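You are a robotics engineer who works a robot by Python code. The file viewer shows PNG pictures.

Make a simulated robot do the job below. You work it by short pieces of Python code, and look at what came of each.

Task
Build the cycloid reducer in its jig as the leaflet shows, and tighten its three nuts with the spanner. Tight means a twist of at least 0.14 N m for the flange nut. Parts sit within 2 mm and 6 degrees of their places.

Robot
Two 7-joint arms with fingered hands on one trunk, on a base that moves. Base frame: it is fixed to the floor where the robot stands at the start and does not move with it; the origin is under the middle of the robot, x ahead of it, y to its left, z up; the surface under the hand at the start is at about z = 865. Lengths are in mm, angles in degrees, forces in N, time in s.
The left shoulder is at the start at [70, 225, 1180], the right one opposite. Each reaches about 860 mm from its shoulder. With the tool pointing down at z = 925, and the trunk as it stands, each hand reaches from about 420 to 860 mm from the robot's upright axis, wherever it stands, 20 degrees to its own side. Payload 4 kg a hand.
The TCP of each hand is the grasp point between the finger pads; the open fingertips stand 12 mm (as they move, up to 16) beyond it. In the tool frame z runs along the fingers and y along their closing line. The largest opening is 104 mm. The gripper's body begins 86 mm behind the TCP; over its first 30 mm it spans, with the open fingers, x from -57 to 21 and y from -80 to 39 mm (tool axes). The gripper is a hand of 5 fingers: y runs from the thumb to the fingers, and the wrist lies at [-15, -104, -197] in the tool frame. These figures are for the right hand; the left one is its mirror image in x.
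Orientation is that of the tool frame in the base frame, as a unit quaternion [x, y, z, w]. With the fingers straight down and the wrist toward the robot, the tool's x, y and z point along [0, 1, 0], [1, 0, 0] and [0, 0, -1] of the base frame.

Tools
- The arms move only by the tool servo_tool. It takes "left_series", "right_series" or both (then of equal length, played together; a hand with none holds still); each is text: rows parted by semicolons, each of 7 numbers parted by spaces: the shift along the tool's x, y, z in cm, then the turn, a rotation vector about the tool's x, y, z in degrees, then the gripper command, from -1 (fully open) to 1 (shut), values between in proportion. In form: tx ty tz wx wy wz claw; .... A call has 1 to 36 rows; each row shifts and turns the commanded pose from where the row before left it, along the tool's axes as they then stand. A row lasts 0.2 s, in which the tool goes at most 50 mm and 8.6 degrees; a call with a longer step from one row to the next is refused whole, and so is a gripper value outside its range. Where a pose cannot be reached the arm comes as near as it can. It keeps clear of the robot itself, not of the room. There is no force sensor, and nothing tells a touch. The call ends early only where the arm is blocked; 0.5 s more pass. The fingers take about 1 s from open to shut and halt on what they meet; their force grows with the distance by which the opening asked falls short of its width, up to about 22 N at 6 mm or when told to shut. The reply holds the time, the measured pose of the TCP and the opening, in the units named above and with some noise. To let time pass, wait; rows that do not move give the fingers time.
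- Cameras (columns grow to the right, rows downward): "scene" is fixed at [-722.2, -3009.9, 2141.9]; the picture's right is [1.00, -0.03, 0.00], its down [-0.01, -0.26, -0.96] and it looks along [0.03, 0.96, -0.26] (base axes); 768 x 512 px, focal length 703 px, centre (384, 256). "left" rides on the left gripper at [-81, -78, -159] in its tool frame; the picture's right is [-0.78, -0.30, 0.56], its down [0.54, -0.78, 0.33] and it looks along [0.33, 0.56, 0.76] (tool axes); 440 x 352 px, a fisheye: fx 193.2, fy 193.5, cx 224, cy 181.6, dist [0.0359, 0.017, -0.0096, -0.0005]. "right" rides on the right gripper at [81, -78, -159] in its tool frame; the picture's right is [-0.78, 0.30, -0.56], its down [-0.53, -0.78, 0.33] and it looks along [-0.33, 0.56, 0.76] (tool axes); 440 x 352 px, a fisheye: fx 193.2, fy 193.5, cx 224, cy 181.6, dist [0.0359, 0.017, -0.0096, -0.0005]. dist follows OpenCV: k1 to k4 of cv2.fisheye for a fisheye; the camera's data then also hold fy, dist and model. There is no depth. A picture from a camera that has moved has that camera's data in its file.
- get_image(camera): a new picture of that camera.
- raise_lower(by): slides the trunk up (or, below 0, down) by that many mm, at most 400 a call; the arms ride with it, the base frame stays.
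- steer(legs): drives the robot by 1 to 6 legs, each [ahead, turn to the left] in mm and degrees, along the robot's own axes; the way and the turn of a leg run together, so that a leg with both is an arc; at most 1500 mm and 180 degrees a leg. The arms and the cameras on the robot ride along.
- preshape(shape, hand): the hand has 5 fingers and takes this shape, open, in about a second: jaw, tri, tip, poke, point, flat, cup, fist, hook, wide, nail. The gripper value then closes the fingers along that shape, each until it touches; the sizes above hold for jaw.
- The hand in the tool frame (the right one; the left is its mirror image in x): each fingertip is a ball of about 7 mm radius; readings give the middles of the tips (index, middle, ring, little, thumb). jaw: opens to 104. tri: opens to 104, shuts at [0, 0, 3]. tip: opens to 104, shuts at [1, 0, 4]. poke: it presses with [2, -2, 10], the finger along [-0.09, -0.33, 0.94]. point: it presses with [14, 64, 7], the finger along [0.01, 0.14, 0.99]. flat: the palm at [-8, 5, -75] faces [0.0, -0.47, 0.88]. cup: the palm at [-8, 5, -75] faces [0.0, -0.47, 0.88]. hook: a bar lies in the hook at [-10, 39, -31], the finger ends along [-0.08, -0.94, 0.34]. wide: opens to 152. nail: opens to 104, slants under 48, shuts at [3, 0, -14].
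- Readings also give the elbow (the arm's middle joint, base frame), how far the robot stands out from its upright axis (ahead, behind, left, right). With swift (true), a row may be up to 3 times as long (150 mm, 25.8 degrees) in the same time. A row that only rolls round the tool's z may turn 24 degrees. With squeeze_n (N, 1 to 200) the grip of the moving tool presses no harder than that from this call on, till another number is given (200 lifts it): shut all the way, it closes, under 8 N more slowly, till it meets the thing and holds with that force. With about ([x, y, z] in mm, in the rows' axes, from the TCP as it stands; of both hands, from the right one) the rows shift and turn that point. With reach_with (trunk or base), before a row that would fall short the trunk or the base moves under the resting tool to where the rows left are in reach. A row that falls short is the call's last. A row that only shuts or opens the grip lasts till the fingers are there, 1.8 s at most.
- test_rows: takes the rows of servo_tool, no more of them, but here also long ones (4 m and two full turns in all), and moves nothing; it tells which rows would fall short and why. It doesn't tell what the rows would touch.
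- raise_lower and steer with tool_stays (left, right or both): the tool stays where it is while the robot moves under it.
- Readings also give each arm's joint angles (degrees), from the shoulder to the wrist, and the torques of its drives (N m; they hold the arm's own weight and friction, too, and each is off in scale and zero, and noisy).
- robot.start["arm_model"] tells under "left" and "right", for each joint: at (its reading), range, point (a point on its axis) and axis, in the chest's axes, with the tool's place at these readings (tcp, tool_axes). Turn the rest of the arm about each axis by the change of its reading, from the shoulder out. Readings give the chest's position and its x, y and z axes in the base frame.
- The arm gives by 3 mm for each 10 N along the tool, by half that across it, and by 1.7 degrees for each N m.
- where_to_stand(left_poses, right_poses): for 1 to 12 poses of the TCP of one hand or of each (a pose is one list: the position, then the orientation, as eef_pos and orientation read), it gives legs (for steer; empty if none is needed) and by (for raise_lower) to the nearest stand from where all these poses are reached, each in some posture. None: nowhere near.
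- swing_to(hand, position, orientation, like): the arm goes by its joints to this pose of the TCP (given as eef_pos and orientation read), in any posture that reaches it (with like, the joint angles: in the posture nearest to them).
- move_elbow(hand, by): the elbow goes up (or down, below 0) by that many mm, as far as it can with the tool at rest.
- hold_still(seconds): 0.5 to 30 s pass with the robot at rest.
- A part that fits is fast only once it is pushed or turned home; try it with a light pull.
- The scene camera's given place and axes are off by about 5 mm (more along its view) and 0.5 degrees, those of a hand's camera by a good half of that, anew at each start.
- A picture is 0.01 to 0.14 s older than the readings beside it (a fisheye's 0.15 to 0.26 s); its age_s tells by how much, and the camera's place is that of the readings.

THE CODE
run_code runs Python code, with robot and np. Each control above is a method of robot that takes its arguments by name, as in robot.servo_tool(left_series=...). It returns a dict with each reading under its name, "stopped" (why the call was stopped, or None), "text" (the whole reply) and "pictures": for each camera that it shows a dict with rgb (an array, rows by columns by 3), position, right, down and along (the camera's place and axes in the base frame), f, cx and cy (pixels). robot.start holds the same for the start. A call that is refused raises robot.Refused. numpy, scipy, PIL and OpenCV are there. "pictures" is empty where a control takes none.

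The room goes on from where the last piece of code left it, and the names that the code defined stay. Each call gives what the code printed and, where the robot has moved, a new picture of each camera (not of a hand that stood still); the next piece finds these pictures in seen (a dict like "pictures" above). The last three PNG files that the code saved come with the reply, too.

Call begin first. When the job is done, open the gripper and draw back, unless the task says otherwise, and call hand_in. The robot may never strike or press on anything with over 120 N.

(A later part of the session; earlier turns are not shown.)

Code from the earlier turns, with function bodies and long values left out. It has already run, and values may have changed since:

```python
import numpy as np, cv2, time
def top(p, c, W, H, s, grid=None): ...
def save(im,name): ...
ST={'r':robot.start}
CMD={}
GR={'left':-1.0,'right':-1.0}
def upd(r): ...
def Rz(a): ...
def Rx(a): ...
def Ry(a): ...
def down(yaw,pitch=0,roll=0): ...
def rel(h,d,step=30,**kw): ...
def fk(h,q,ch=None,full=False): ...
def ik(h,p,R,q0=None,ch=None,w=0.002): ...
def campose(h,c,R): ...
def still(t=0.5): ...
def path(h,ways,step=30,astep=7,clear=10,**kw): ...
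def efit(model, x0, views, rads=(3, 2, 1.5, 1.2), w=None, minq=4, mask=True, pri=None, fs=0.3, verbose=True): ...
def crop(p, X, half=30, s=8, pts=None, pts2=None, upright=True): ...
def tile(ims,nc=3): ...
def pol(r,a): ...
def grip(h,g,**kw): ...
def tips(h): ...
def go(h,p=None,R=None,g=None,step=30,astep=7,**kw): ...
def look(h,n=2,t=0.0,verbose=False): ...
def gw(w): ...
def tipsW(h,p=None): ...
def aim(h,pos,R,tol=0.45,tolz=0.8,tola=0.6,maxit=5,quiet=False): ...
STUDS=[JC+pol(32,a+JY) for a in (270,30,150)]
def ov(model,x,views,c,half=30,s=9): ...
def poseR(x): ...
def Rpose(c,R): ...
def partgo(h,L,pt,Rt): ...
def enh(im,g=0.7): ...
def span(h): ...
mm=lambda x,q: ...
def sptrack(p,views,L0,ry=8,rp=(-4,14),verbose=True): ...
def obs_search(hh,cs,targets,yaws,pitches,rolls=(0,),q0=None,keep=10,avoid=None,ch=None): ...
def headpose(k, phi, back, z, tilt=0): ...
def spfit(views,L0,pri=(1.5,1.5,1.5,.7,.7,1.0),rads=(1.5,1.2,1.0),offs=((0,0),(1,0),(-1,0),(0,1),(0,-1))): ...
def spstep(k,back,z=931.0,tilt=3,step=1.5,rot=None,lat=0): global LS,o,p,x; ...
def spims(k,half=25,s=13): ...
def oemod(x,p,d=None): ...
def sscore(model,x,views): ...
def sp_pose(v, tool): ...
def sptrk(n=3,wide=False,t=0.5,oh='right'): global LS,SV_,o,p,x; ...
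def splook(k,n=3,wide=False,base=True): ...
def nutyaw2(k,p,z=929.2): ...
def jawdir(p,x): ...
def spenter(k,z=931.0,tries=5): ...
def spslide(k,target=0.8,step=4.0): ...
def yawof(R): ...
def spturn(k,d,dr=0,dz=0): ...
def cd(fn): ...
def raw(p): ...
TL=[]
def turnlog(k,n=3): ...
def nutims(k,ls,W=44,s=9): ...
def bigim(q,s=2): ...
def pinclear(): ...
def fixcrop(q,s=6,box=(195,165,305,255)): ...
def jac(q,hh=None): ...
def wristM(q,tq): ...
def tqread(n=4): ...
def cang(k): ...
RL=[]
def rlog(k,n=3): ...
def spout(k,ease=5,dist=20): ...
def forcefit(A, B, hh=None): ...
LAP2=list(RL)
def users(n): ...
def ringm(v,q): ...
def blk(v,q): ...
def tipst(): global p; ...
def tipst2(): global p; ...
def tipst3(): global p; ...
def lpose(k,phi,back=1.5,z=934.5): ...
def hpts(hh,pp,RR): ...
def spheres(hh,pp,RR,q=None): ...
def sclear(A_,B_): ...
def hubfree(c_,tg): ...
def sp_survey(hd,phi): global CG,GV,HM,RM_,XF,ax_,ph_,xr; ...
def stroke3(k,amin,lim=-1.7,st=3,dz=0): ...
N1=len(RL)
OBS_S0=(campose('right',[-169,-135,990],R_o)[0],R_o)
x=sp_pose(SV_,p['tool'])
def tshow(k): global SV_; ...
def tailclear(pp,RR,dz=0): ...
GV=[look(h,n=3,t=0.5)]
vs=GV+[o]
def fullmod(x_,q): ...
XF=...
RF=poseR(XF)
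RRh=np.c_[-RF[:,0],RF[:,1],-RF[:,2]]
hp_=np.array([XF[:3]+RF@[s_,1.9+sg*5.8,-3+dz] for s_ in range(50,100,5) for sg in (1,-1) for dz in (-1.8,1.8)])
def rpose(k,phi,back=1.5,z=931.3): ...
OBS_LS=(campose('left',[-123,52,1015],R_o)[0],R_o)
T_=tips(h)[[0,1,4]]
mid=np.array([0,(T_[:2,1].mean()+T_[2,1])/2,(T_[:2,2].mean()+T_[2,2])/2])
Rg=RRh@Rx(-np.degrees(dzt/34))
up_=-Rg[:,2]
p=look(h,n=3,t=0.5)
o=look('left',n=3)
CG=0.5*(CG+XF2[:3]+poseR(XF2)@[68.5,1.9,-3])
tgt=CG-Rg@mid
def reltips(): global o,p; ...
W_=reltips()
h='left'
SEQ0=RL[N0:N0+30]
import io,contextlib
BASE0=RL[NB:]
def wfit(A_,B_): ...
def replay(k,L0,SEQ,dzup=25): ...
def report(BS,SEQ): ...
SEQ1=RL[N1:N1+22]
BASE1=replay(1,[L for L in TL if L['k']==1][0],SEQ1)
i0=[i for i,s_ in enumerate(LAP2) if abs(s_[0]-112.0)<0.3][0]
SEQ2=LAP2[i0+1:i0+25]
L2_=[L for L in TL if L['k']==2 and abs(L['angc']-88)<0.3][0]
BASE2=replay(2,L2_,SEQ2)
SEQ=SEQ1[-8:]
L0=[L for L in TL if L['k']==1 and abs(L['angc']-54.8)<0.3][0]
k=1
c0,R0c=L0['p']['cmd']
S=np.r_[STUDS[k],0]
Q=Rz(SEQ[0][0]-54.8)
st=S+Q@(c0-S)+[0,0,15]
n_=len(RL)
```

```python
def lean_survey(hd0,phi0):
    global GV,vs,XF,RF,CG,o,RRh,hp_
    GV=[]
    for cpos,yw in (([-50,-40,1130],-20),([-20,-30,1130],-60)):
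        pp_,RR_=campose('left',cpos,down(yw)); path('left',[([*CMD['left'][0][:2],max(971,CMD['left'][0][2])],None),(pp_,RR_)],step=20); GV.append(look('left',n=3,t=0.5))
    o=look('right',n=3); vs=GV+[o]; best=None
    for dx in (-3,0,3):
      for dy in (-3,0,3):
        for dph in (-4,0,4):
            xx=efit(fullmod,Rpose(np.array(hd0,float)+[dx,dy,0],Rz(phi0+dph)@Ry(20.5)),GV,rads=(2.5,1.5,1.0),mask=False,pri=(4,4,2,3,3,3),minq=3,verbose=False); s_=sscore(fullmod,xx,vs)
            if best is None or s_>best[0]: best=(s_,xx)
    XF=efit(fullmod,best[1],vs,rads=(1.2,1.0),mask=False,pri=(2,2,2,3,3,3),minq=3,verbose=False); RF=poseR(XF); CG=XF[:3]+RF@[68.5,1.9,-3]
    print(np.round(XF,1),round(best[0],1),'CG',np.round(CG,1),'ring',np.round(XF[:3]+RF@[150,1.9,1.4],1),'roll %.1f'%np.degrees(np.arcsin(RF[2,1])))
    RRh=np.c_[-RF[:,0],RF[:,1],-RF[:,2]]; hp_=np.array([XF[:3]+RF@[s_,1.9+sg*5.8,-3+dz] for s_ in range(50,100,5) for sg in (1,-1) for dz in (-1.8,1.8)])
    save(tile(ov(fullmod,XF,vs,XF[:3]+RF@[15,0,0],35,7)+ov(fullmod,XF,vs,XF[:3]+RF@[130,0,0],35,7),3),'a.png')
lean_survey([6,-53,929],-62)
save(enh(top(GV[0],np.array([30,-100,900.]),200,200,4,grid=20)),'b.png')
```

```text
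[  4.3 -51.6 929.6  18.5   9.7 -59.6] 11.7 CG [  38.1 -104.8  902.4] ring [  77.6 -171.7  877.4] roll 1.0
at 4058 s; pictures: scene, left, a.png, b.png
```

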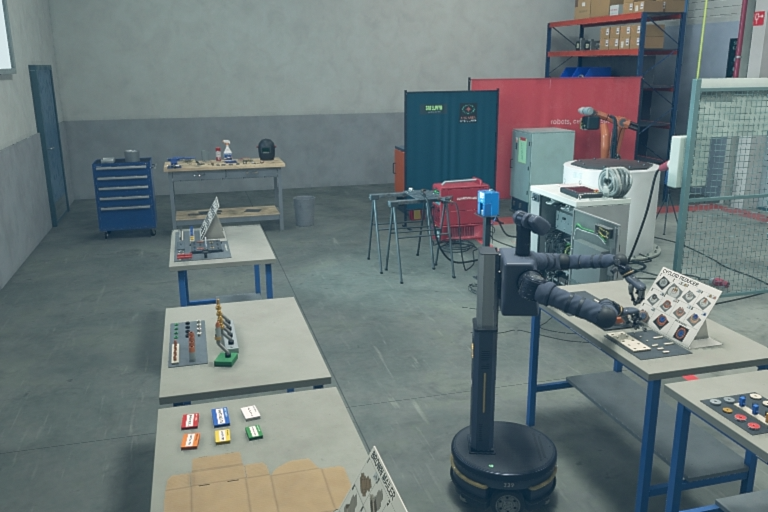

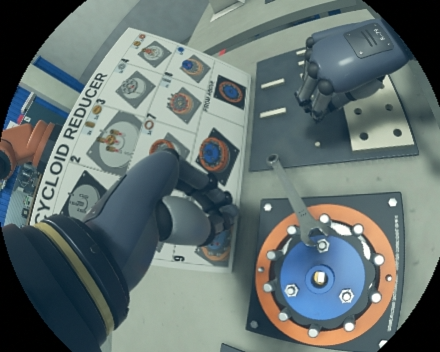

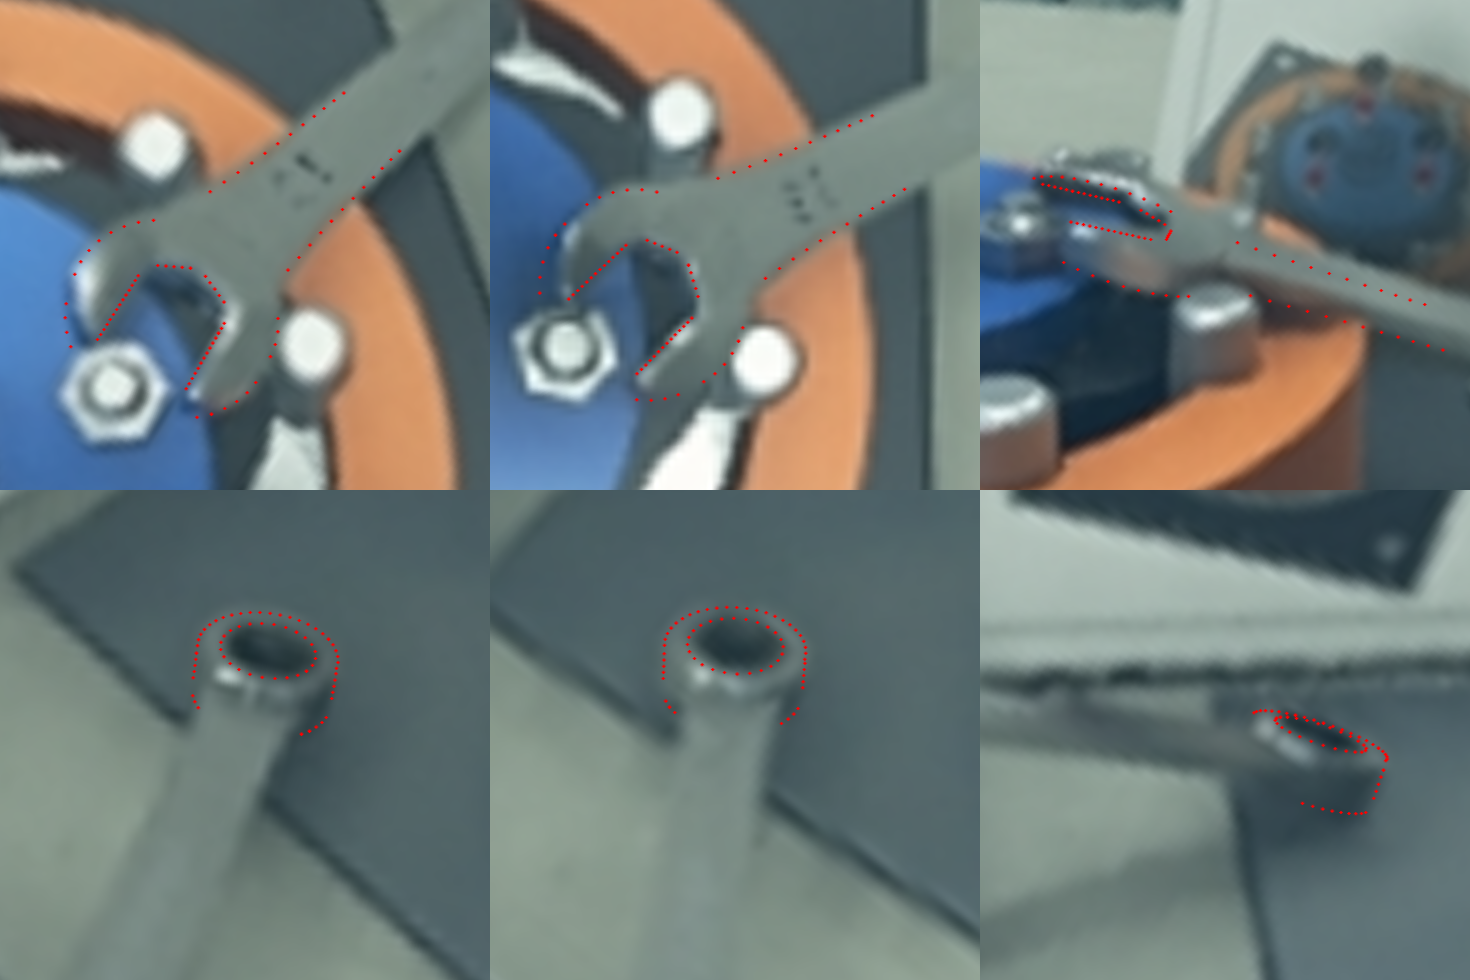

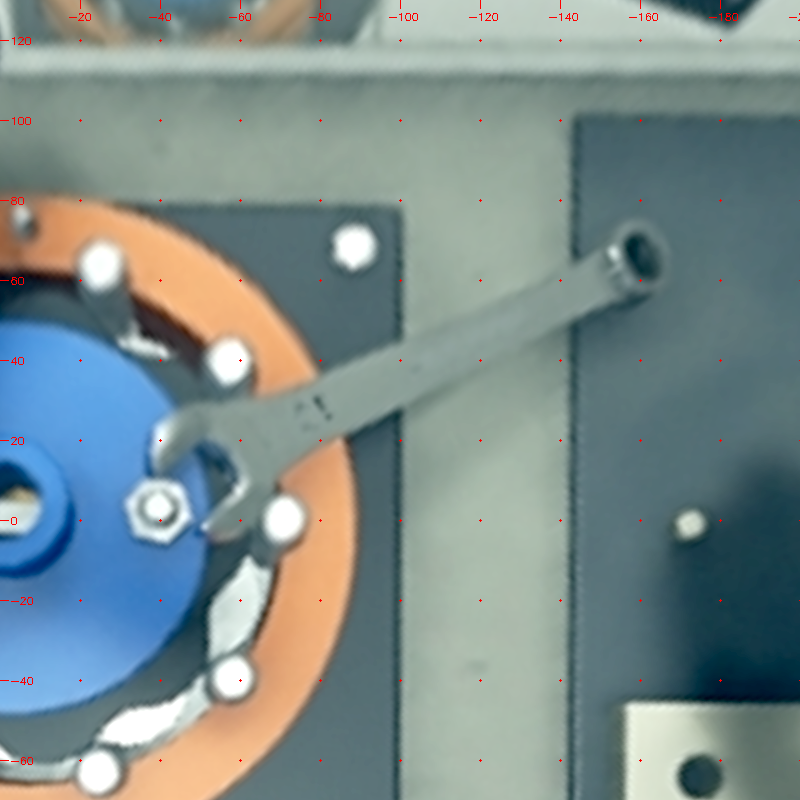

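```python
path('left',[(CMD['left'][0]+[0,30,15],None),(OBS_LS[0]+[0,0,15],OBS_LS[1]),OBS_LS],step=20,astep=5)
h='right'; sptrk.__defaults__=(3,False,0.5,'left')
def rgrasp(deep=0.8):
    global T_,mid,Rg,tgt,up_,p,o,W_
    grip(h,gw(19),squeeze_n=5); still(); T_=tips(h)[[0,1,4]]; print(T_.tolist())
    mid=np.array([0,(T_[:2,1].mean()+T_[2,1])/2,(T_[:2,2].mean()+T_[2,2])/2]); dzt=T_[:2,2].mean()-T_[2,2]
    Rg=RRh@Rx(-np.degrees(dzt/34)); tgt=CG-Rg@mid; up_=-Rg[:,2]
    path(h,[(CMD[h][0]+[0,0,45],None),(tgt+up_*60,Rg),(tgt+up_*22,Rg,None,6)],step=15,astep=5)
    aim(h,tgt+up_*22,Rg,tol=0.6,tolz=0.8,maxit=4)
    p=look(h,n=2,t=0.5); CMD[h]=p['tool']; go(h,tgt+up_*5,Rg,step=3); W_=reltips()
    for i in range(5):
        e_=np.array([W_[:,0].mean(),(W_[:2,1].mean()+W_[2,1])/2,(W_[:2,2].mean()+W_[2,2])/2+deep])
        if abs(e_[2])<0.3 and abs(e_[1])<0.7 and abs(e_[0])<1.5: break
        rel(h,-RF@e_,step=1.5); W_=reltips()
rgrasp()
save(tile([crop(q,CG,30,11,pts=np.vstack([hp_,tipsW(h,p)[[0,1,4]]])) for q in (p,o)]+ov(fullmod,XF,[p,o],XF[:3]+RF@[15,0,0],35,9),2),'a.png')
```

```text
[[8.5, 16.4, 4.2], [-8.9, 17.0, 5.0], [-0.1, -18.5, 2.6]]
aim right 1 [ 0.51 -0.27 -0.34] [ 0.04 -0.09  0.17]
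tips in spanner frame [[-8.99, 17.26, 5.78], [8.41, 17.8, 4.91], [-0.61, -17.73, 5.33]]
tips in spanner frame [[-7.76, 16.02, -0.64], [9.64, 16.6, -1.49], [0.7, -18.95, -1.1]]
tips in spanner frame [[-9.89, 18.1, 0.55], [7.51, 18.68, -0.29], [-1.43, -16.87, 0.11]]
tips in spanner frame [[-8.16, 17.24, -0.38], [9.24, 17.82, -1.23], [0.32, -17.73, -0.85]]
at 4076 s; pictures: scene, right, left, a.png
```

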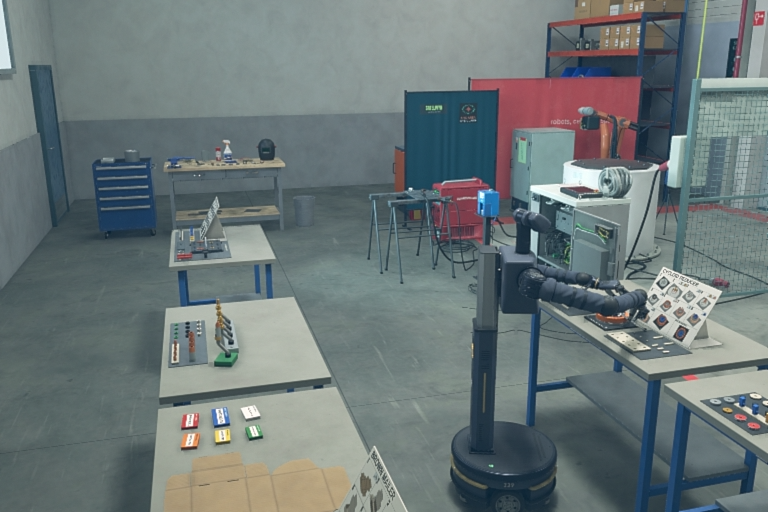

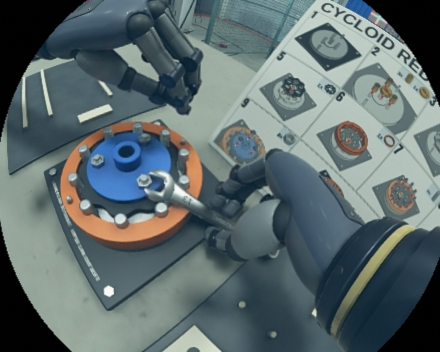

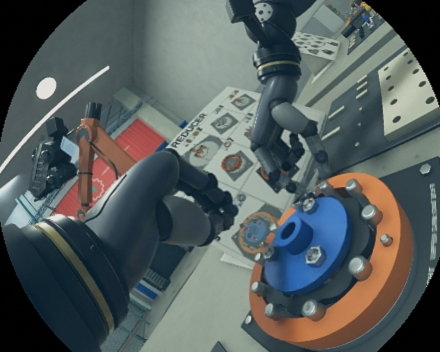

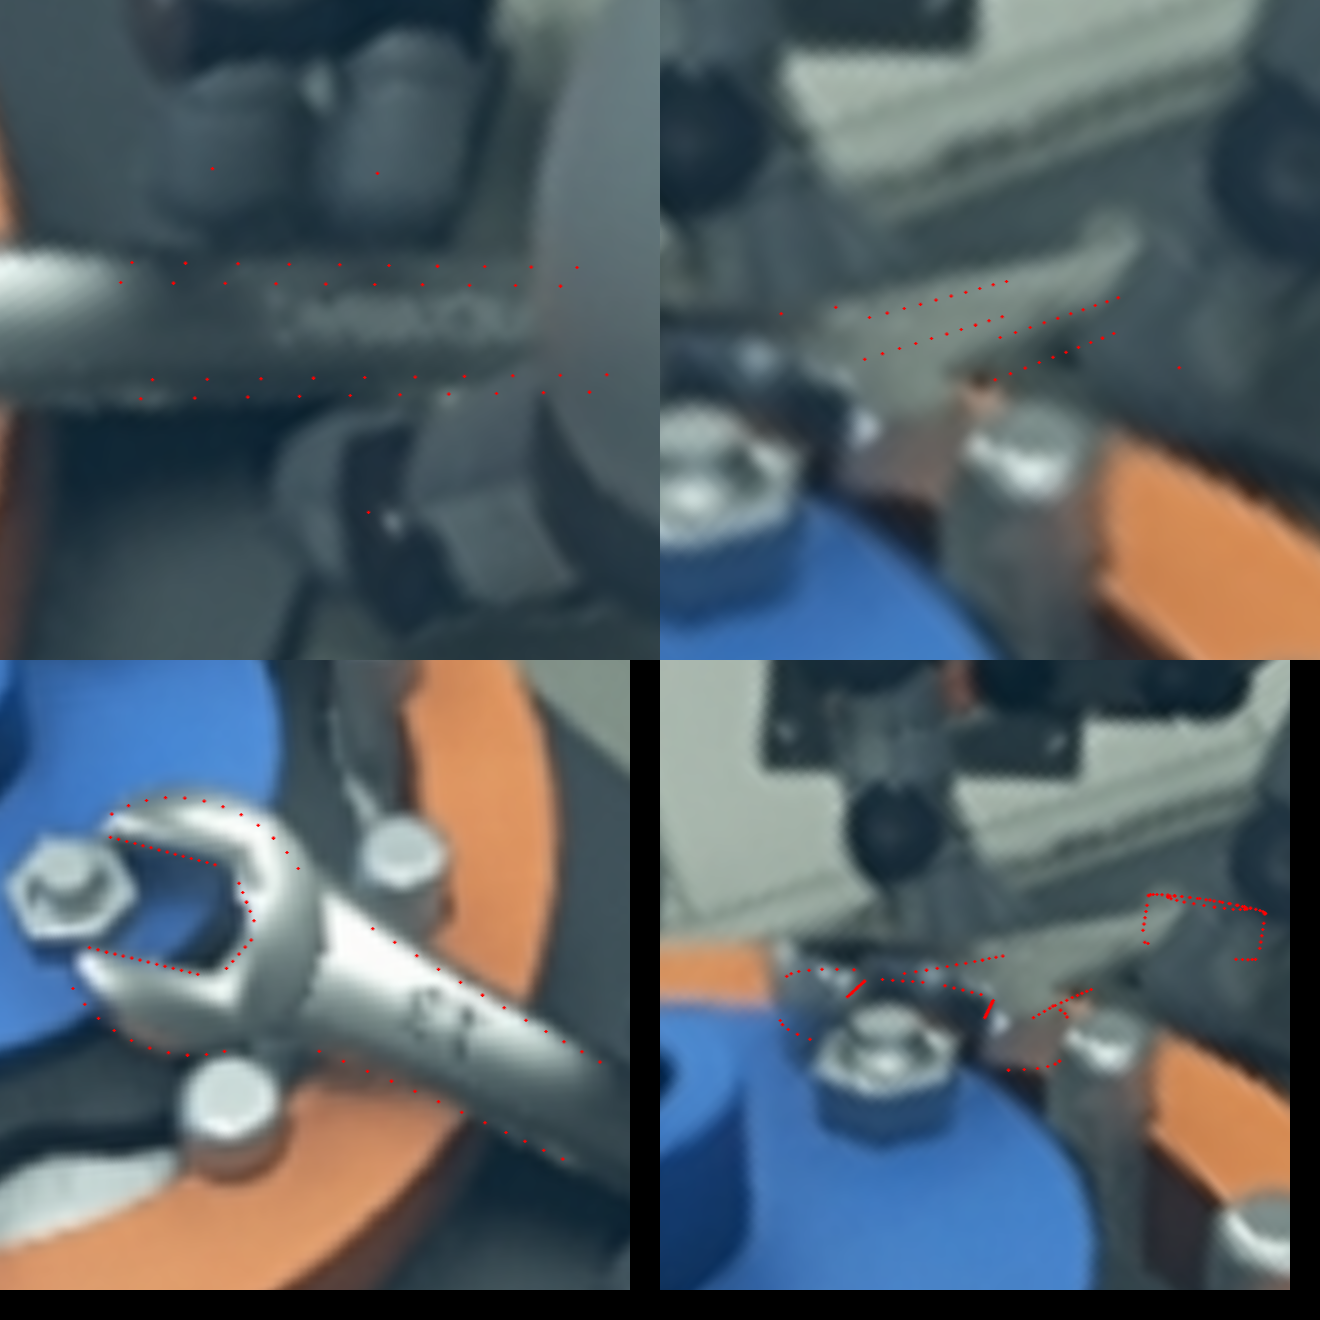

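```python
V5=vs+[p,o]; res=[]
for ro in (0,5,10,15):
    R0_=RF@Rx(ro); xx=efit(fullmod,Rpose(XF[:3]+[0,0,0.1*ro],R0_),V5,rads=(1.2,1.0),mask=False,pri=(1.5,1.5,1.5,1.5,1.5,1),minq=3,verbose=False); R_=poseR(xx)
    s_=[round(sscore(fullmod,xx,[q]),1) for q in V5]; print(ro,np.round(xx,1),'roll %.1f'%np.degrees(np.arcsin(R_[2,1]/0.935)),s_,round(sum(s_),1),np.round(RF.T@(xx[:3]+R_@[68.5,1.9,-3]-CG),2)); res.append((sum(s_),xx))
XB=max(res,key=lambda t:t[0])[1]
ims=[]
for xx in (res[0][1],res[2][1]): ims+=ov(fullmod,xx,[vs[2],o,p],XF[:3]+RF@[10,0,0],24,11)
save(tile(ims,3),'a.png')
```

```text
0 [  4.  -51.3 930.2  19.2   8.6 -59.8] roll 2.3 [np.float64(4.3), np.float64(4.2), np.float64(4.3), np.float64(4.4), np.float64(3.9)] 21.1 [-0.56  0.02  0.34]
5 [  3.8 -51.4 930.8  20.6   6.7 -60.2] roll 4.6 [np.float64(4.4), np.float64(4.2), np.float64(4.7), np.float64(4.4), np.float64(3.6)] 21.3 [-0.81 -0.1   0.76]
10 [  3.4 -51.5 931.1  23.9   0.5 -61.4] roll 11.5 [np.float64(4.3), np.float64(4.0), np.float64(4.2), np.float64(4.5), np.float64(3.2)] 20.2 [-0.98 -0.01  1.33]
15 [  3.4 -51.4 930.9  24.6  -1.1 -61.6] roll 13.2 [np.float64(4.2), np.float64(4.0), np.float64(3.8), np.float64(4.5), np.float64(3.3)] 19.8 [-1.01  0.12  1.43]
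at 4076 s; pictures: a.png
```

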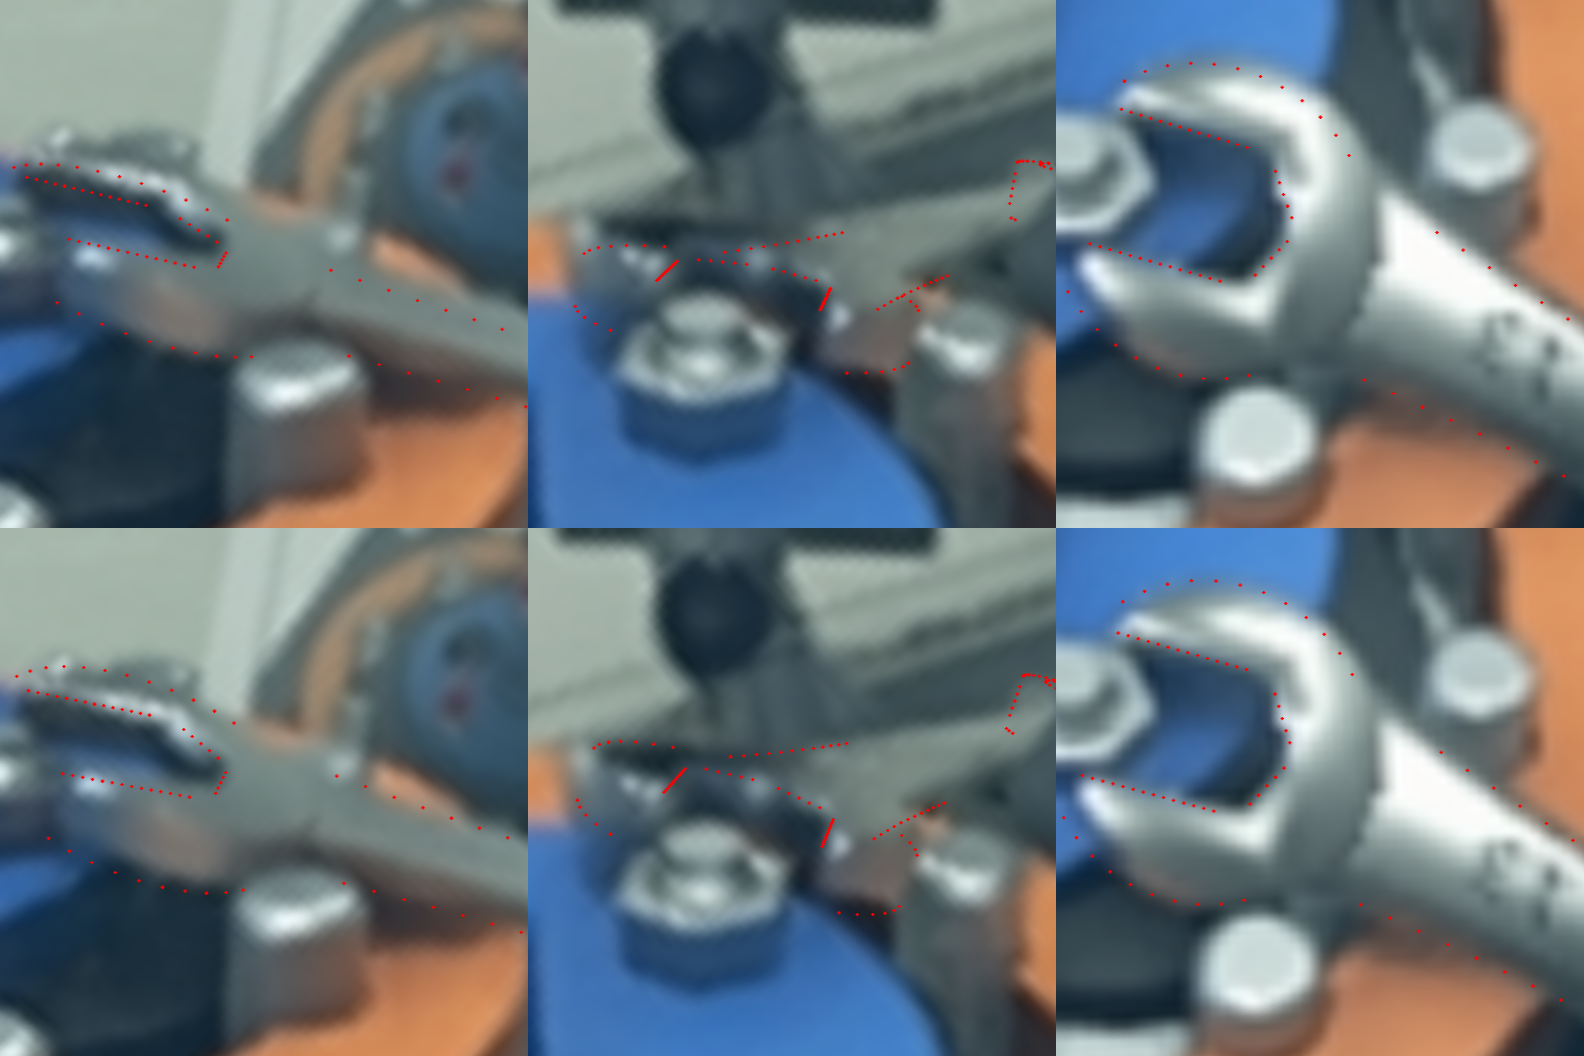

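```python
XF=0.7*res[1][1]+0.3*res[2][1]; RF=poseR(XF); CG=XF[:3]+RF@[69,1.9,-3.1]; RRh=np.c_[-RF[:,0],RF[:,1],-RF[:,2]]
T_=tips(h)[[0,1,4]]; dzt=T_[:2,2].mean()-T_[2,2]; Rg=RRh@Rx(-np.degrees(dzt/34)*0.7); deep=0.6
tgt=CG-RF[:,2]*deep-Rg@mid; CMD[h]=p['tool']; go(h,tgt,Rg,step=1.5,astep=2); W_=reltips()
for i in range(4):
    e_=np.array([W_[:,0].mean(),(W_[:2,1].mean()+W_[2,1])/2,(W_[:2,2].mean()+W_[2,2])/2+deep])
    if abs(e_[2])<0.3 and abs(e_[1])<0.8 and abs(e_[0])<1.5: break
    rel(h,-RF@e_,step=1.5); W_=reltips()
grip(h,1,squeeze_n=5); W_=reltips(); print(span(h),tips(h)[[0,1,4]].tolist())
assert span(h)>22.5
a_,R_t=p['tool']; CMD[h]=p['tool']; GP=np.array([0,(tips(h)[[0,1],1].mean()+tips(h)[4,1])/2,(R_t.T@(CG-a_))[2]]); SV0=np.r_[R_t.T@(XF[:3]-a_),0,0]; print(GP,SV0)
LS=(SV0[:3],R_t.T@RF); PHI=-58.5
pt,Rt=headpose(0,PHI,20,945,0.0); pp_,RR_=partgo(h,LS,pt,Rt)
path(h,[(a_+np.r_[pol(2,PHI+14.5),6],None,None,2),(a_+np.r_[pol(4,PHI+14.5),18],None,None,3),(pp_,RR_,None,4)],astep=3)
print(span(h)); SV_=SV0.copy(); b,l=splook(0,wide=True); print('nut',nutyaw2(0,p))
save(tile(spims(0,30,10),2),'a.png')
```

```text
tips in spanner frame [[-8.63, 16.18, -1.02], [8.77, 16.86, -1.76], [0.07, -18.73, -0.82]]
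tips in spanner frame [[-8.57, 17.73, -1.44], [8.83, 18.42, -2.2], [0.14, -17.18, -1.25]]
tips in spanner frame [[-8.12, 17.32, -0.35], [9.28, 17.99, -1.1], [0.57, -17.6, -0.15]]
tips in spanner frame [[-7.71, 13.42, -0.56], [9.6, 11.27, -0.72], [0.55, -11.42, 0.36]]
24.8 [[8.1, 12.4, 4.2], [-9.2, 10.2, 4.3], [-0.1, -12.4, 2.3]]
[ 0.    -0.55   3.115] [69.425 -2.598 -0.166  0.     0.   ]
24.8
back 25.1 lat -2.76 z 943.8 tilt [-1.9 -1.2] phi 299.7 v [66.7 -0.2  2.7  0.1  0.1] s 9.3 span 24.8
nut (16.3, 1.8)
at 4085 s; pictures: scene, right, a.png
```

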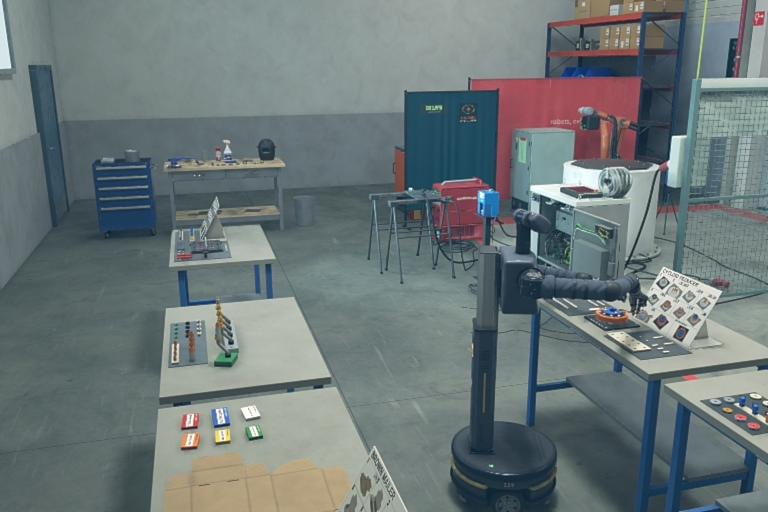

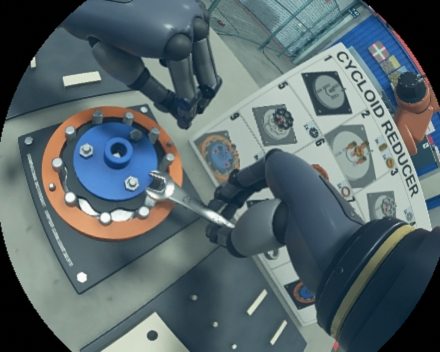

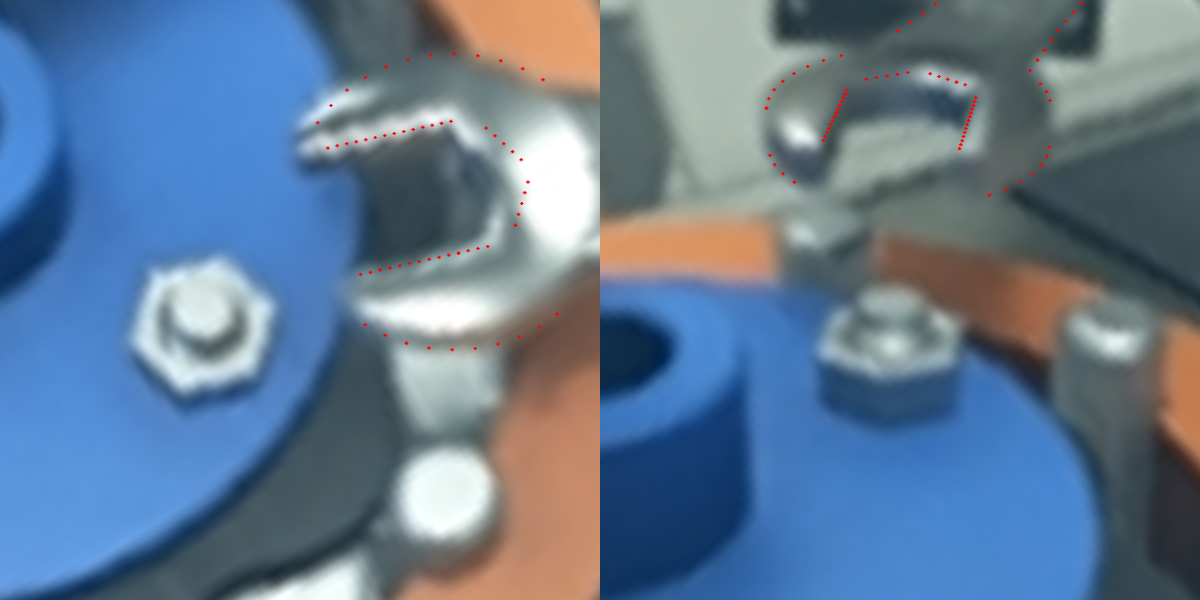

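```python
XFIX=69.4
def sptrk(n=3,wide=False,t=0.5,oh=None):
    global p,o,x,SV_,LS
    p=look(h,n=n,t=t); o=look('left' if h=='right' else 'right',n=n); vs_=[p,o]
    mm=lambda v,q:oemod(sp_pose(v,p['tool']),q); out=[]; v0=SV_.copy(); v0[0]=XFIX; v0[4]=0
    for dy in np.arange(-5,5.1,1.0) if wide else np.arange(-3,3.1,0.75):
        for dz in np.arange(-4,4.1,1.0) if wide else np.arange(-2.25,2.3,0.75):
            v=v0+[0,dy,dz,0,0]; out.append((sscore(mm,v,vs_),v))
    out.sort(key=lambda t:-t[0]); best=None
    for _,v in out[:2]:
        v=v.copy(); v[3]*=0.7
        v=efit(mm,v,vs_,rads=(1.3,1.0),mask=False,pri=(.15,1.5,1.5,.7,.3),minq=3,verbose=False); s_=sscore(mm,v,vs_)
        if best is None or s_>best[0]: best=(s_,v)
    SV_=best[1]; x=sp_pose(SV_,p['tool']); a,R=p['tool']; LS=(SV_[:3],R.T@poseR(x)); return best[0]
b,l=splook(0,wide=True)
spstep(0,21,z=934,rot=True,step=2.5)
b,l=spstep(0,18,z=930.6,step=2)
for i in range(3):
    if abs(l)<0.35 and abs(x[2]-930.6)<0.6 and 16.8<b<19.5: break
    b,l=spstep(0,18,z=930.6,step=1.5)
save(tile(spims(0,22,16),2),'a.png')
```

```text
back 22.2 lat -2.07 z 945.0 tilt [-0.7 -1. ] phi 300.6 v [69.6 -1.2  1.3  0.6  0.1] s 9.0 span 24.8
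back 19.0 lat 2.26 z 933.1 tilt [ 0.3 -2. ] phi 303.2 v [69.3 -2.8  0.9  1.8  0.4] s 9.6 span 23.2
back 18.6 lat -0.17 z 931.5 tilt [ 0.7 -1.7] phi 301.4 v [69.3 -2.9  0.3  1.8  0.3] s 9.4 span 23.2
back 16.5 lat 1.75 z 932.0 tilt [ 0.7 -1.2] phi 302.1 v [69.5 -4.3 -0.   1.4 -0.1] s 6.0 span 13.0
back 18.2 lat 1.93 z 931.2 tilt [ 1.1 -0.8] phi 303.2 v [69.3 -5.5 -0.7  1.3 -0. ] s 6.0 span 8.1
back 16.8 lat 1.87 z 932.1 tilt [2.3 0.1] phi 302.8 v [69.5 -6.5 -2.6  1.2  0.2] s 6.4 span 8.1
at 4093 s; pictures: scene, right, a.png
```

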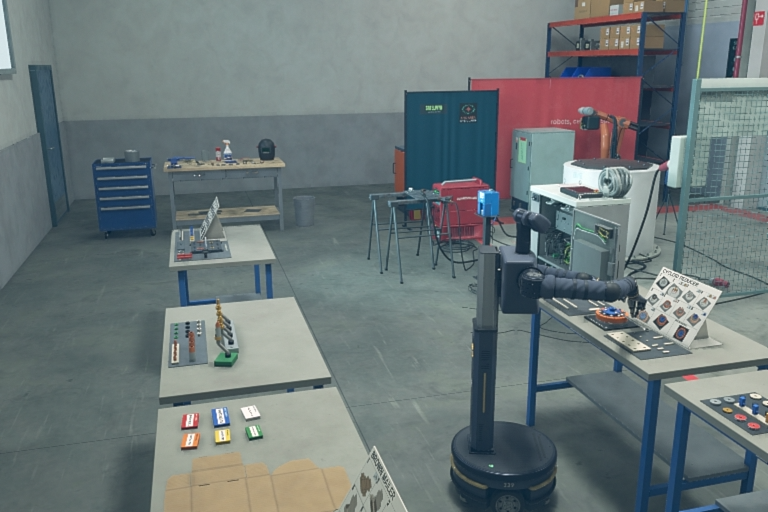

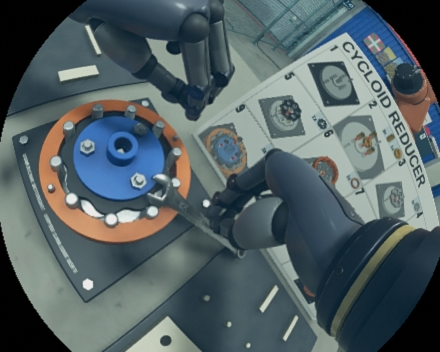

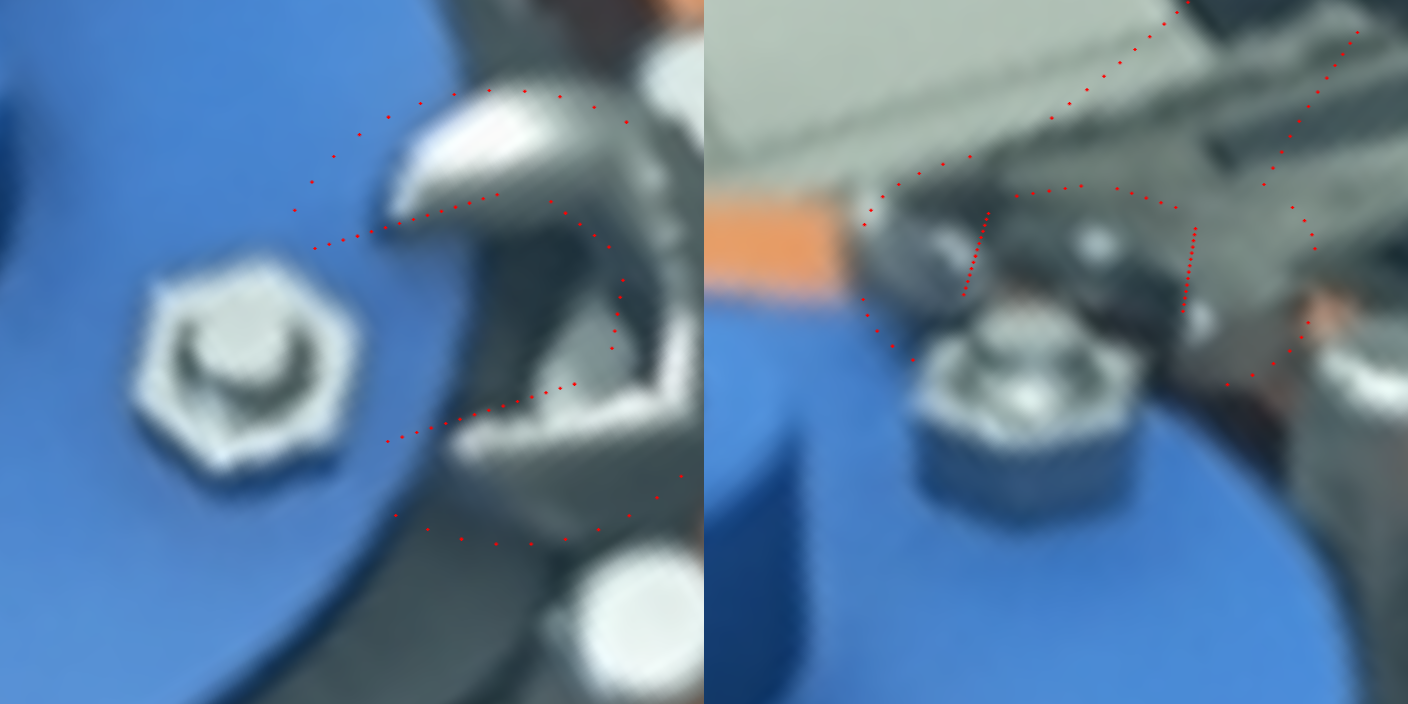

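```python
rel('right',[0,0,35],step=8)
path('right',[(OBS_S0[0]+[0,-10,50],OBS_S0[1]),OBS_S0],step=20,astep=5)
oL=look('left',n=4,t=0.5)
lean_survey([10,-56,928.5],-60)
V5=vs+[oL]; res=[]
for ro in (-4,0,4,8,12):
    R0_=RF@Rx(ro); xx=efit(fullmod,Rpose(XF[:3]+[0,0,0.1*ro],R0_),V5,rads=(1.2,1.0),mask=False,pri=(1.5,1.5,1.5,1.5,1.5,1),minq=3,verbose=False); R_=poseR(xx)
    s_=[round(float(sscore(fullmod,xx,[q])),1) for q in V5]; print(ro,np.round(xx,1),'roll %.1f'%np.degrees(np.arcsin(R_[2,1]/0.935)),s_,round(sum(s_),1),np.round(RF.T@(xx[:3]+R_@[68.5,1.9,-3]-CG),2)); res.append((sum(s_),xx))
ims=[]
for xx in (res[1][1],res[3][1]): ims+=ov(fullmod,xx,[vs[2],oL,vs[0]],XF[:3]+RF@[10,0,0],24,11)
save(tile(ims,3),'b.png')
print(ik('right',np.array([18.5,-262.7,883]),down(87,-2)),ik('left',np.array([18.5,-262.7,883]),down(-93,-1),np.array([70,35,-65,70,100,-73,-54.])))
```

```text
[ 10.5 -56.5 927.5  19.8   6.1 -59.7] 12.1 CG [  45.1 -109.6  901.2] ring [  85.2 -176.6  877.3] roll 4.6
-4 [ 10.4 -56.3 926.8  17.5   9.3 -59. ] roll 1.1 [3.9, 3.7, 4.5, 4.4] 16.5 [ 0.02 -0.15 -0.48]
0 [ 10.5 -56.5 927.4  19.9   5.9 -59.7] roll 5.2 [3.9, 3.7, 4.8, 4.1] 16.5 [-0.    0.   -0.01]
4 [ 10.5 -56.8 927.8  22.3   2.  -60.6] roll 9.6 [3.8, 3.6, 4.8, 3.9] 16.1 [0.07 0.09 0.34]
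8 [ 10.3 -56.6 928.   23.1   0.7 -60.9] roll 11.2 [3.9, 3.7, 4.6, 3.9] 16.1 [-0.22  0.1   0.44]
12 [  9.7 -56.1 928.4  24.   -1.1 -61.2] roll 13.2 [3.9, 3.7, 4.2, 3.8] 15.6 [-1.05 -0.03  0.75]
(array([ 74.7,   3.9, -65.6,  25.1, 101.7, -84.7, -90.3]), 0.01) (array([ 70.3,   8.5, -70.8,  52.9,  87.9, -59.5, -39.4]), 0.0)
at 4103 s; pictures: scene, right, left, a.png, b.png
```

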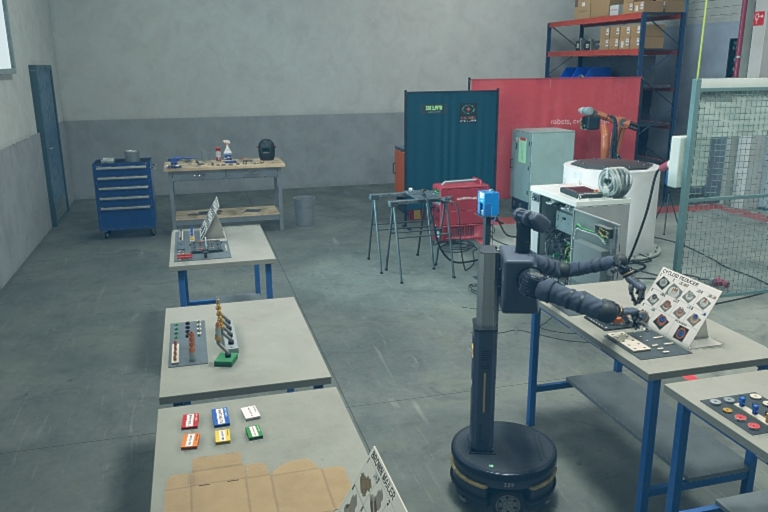

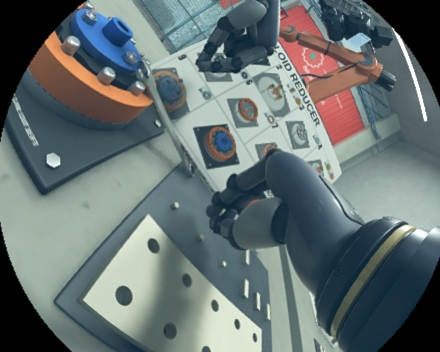

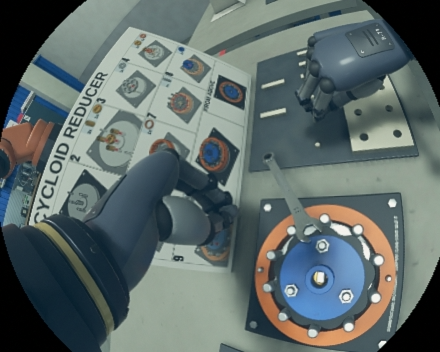

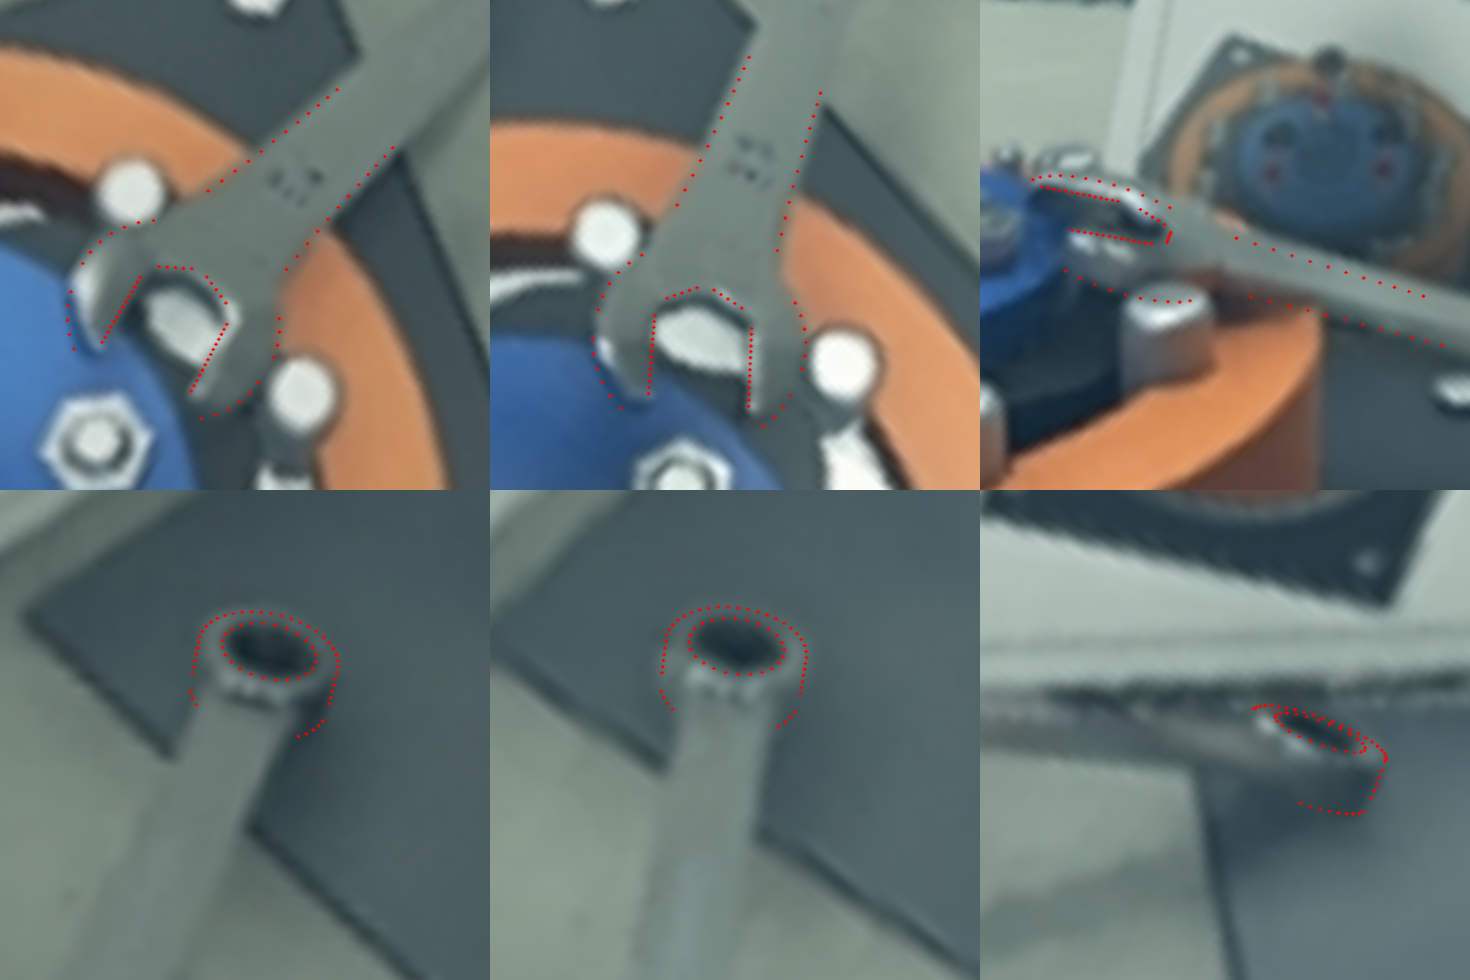

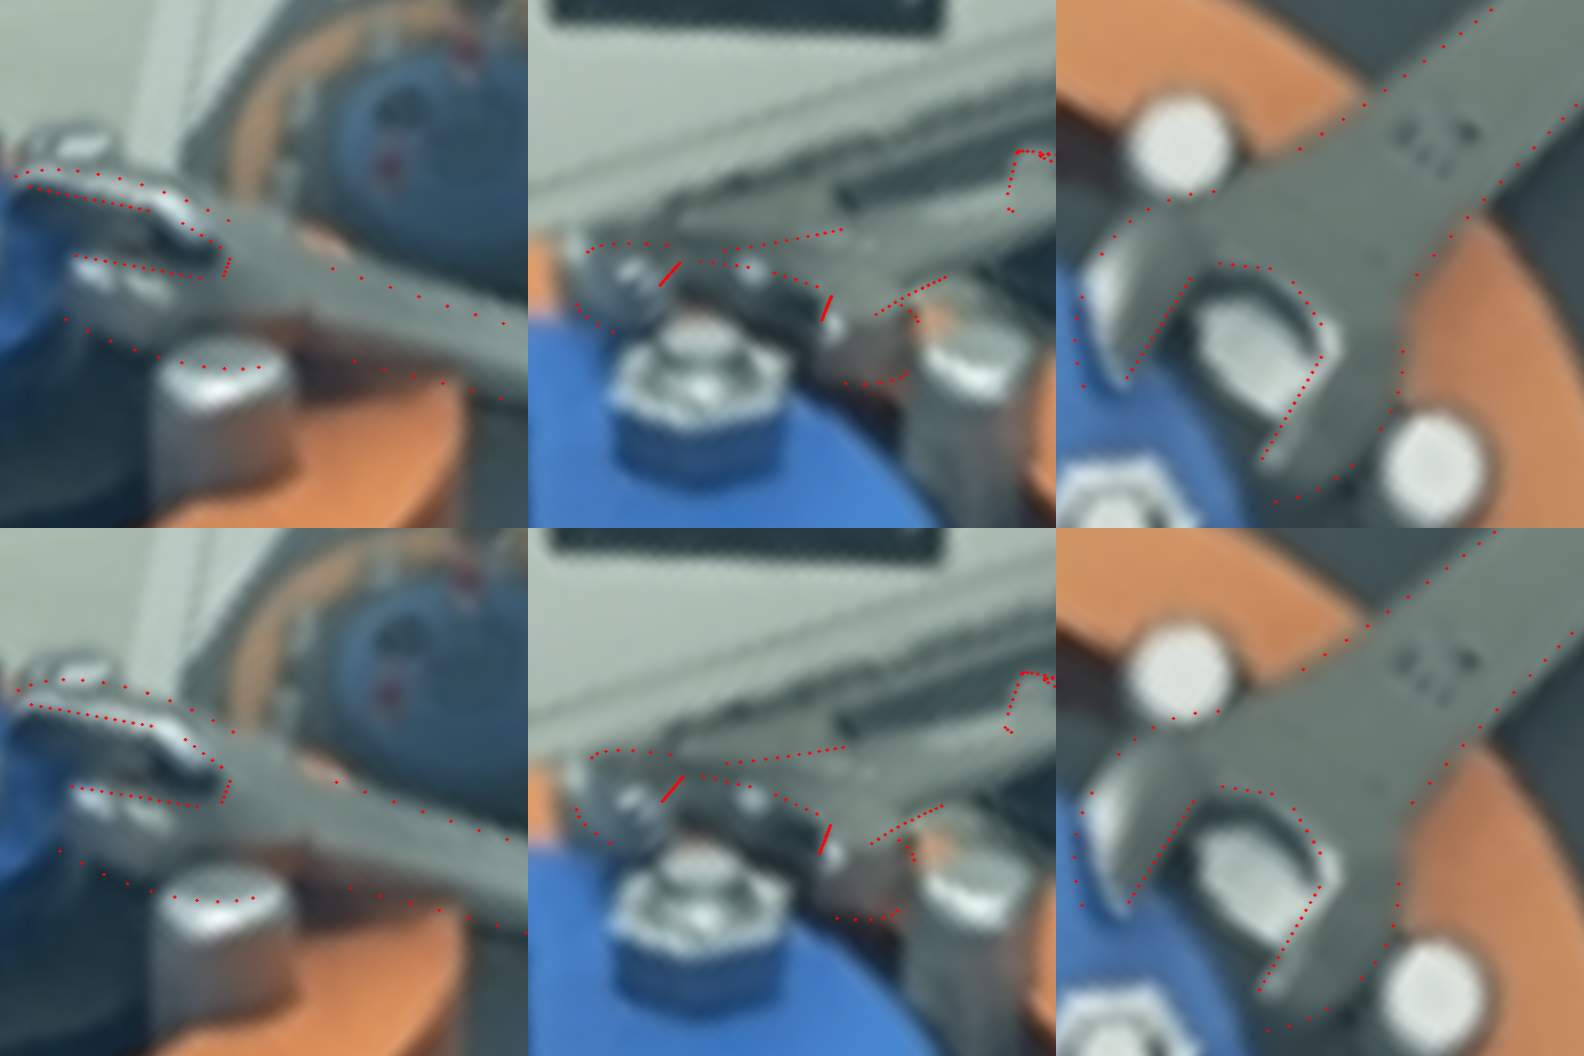

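```python
import inspect
import dis
print({k:(np.round(v[0],1).tolist(),round(yawof(v[1]),1)) for k,v in CMD.items()}, GR)
ps=robot.get_image(camera='scene'); 
pl=look('left',n=2); pr=look('right',n=2)
print(pl.keys())
from PIL import Image
Image.fromarray(np.hstack([pl['rgb'],pr['rgb']]).astype('uint8')).resize((1760,704),Image.LANCZOS).save('a.png')
Image.fromarray(ps['pictures']['scene']['rgb']).save('b.png')
print(ps['text'][:1500])
```

```text
{'left': ([89.1, -57.0, 971.0], np.float64(-60.0)), 'right': ([-9.6, -215.9, 912.7], np.float64(20.0))} {'left': 1, 'right': 1}
dict_keys(['position', 'right', 'down', 'along', 'f', 'cx', 'cy', 'fy', 'dist', 'model', 'age_s', 'rgb', 'r', 'tag', 'cam', 'cmd', 'id', 'raw', 'g', 'f32', 'locinfo', 'tool'])
taken
at 4103 s; pictures: a.png, b.png
```

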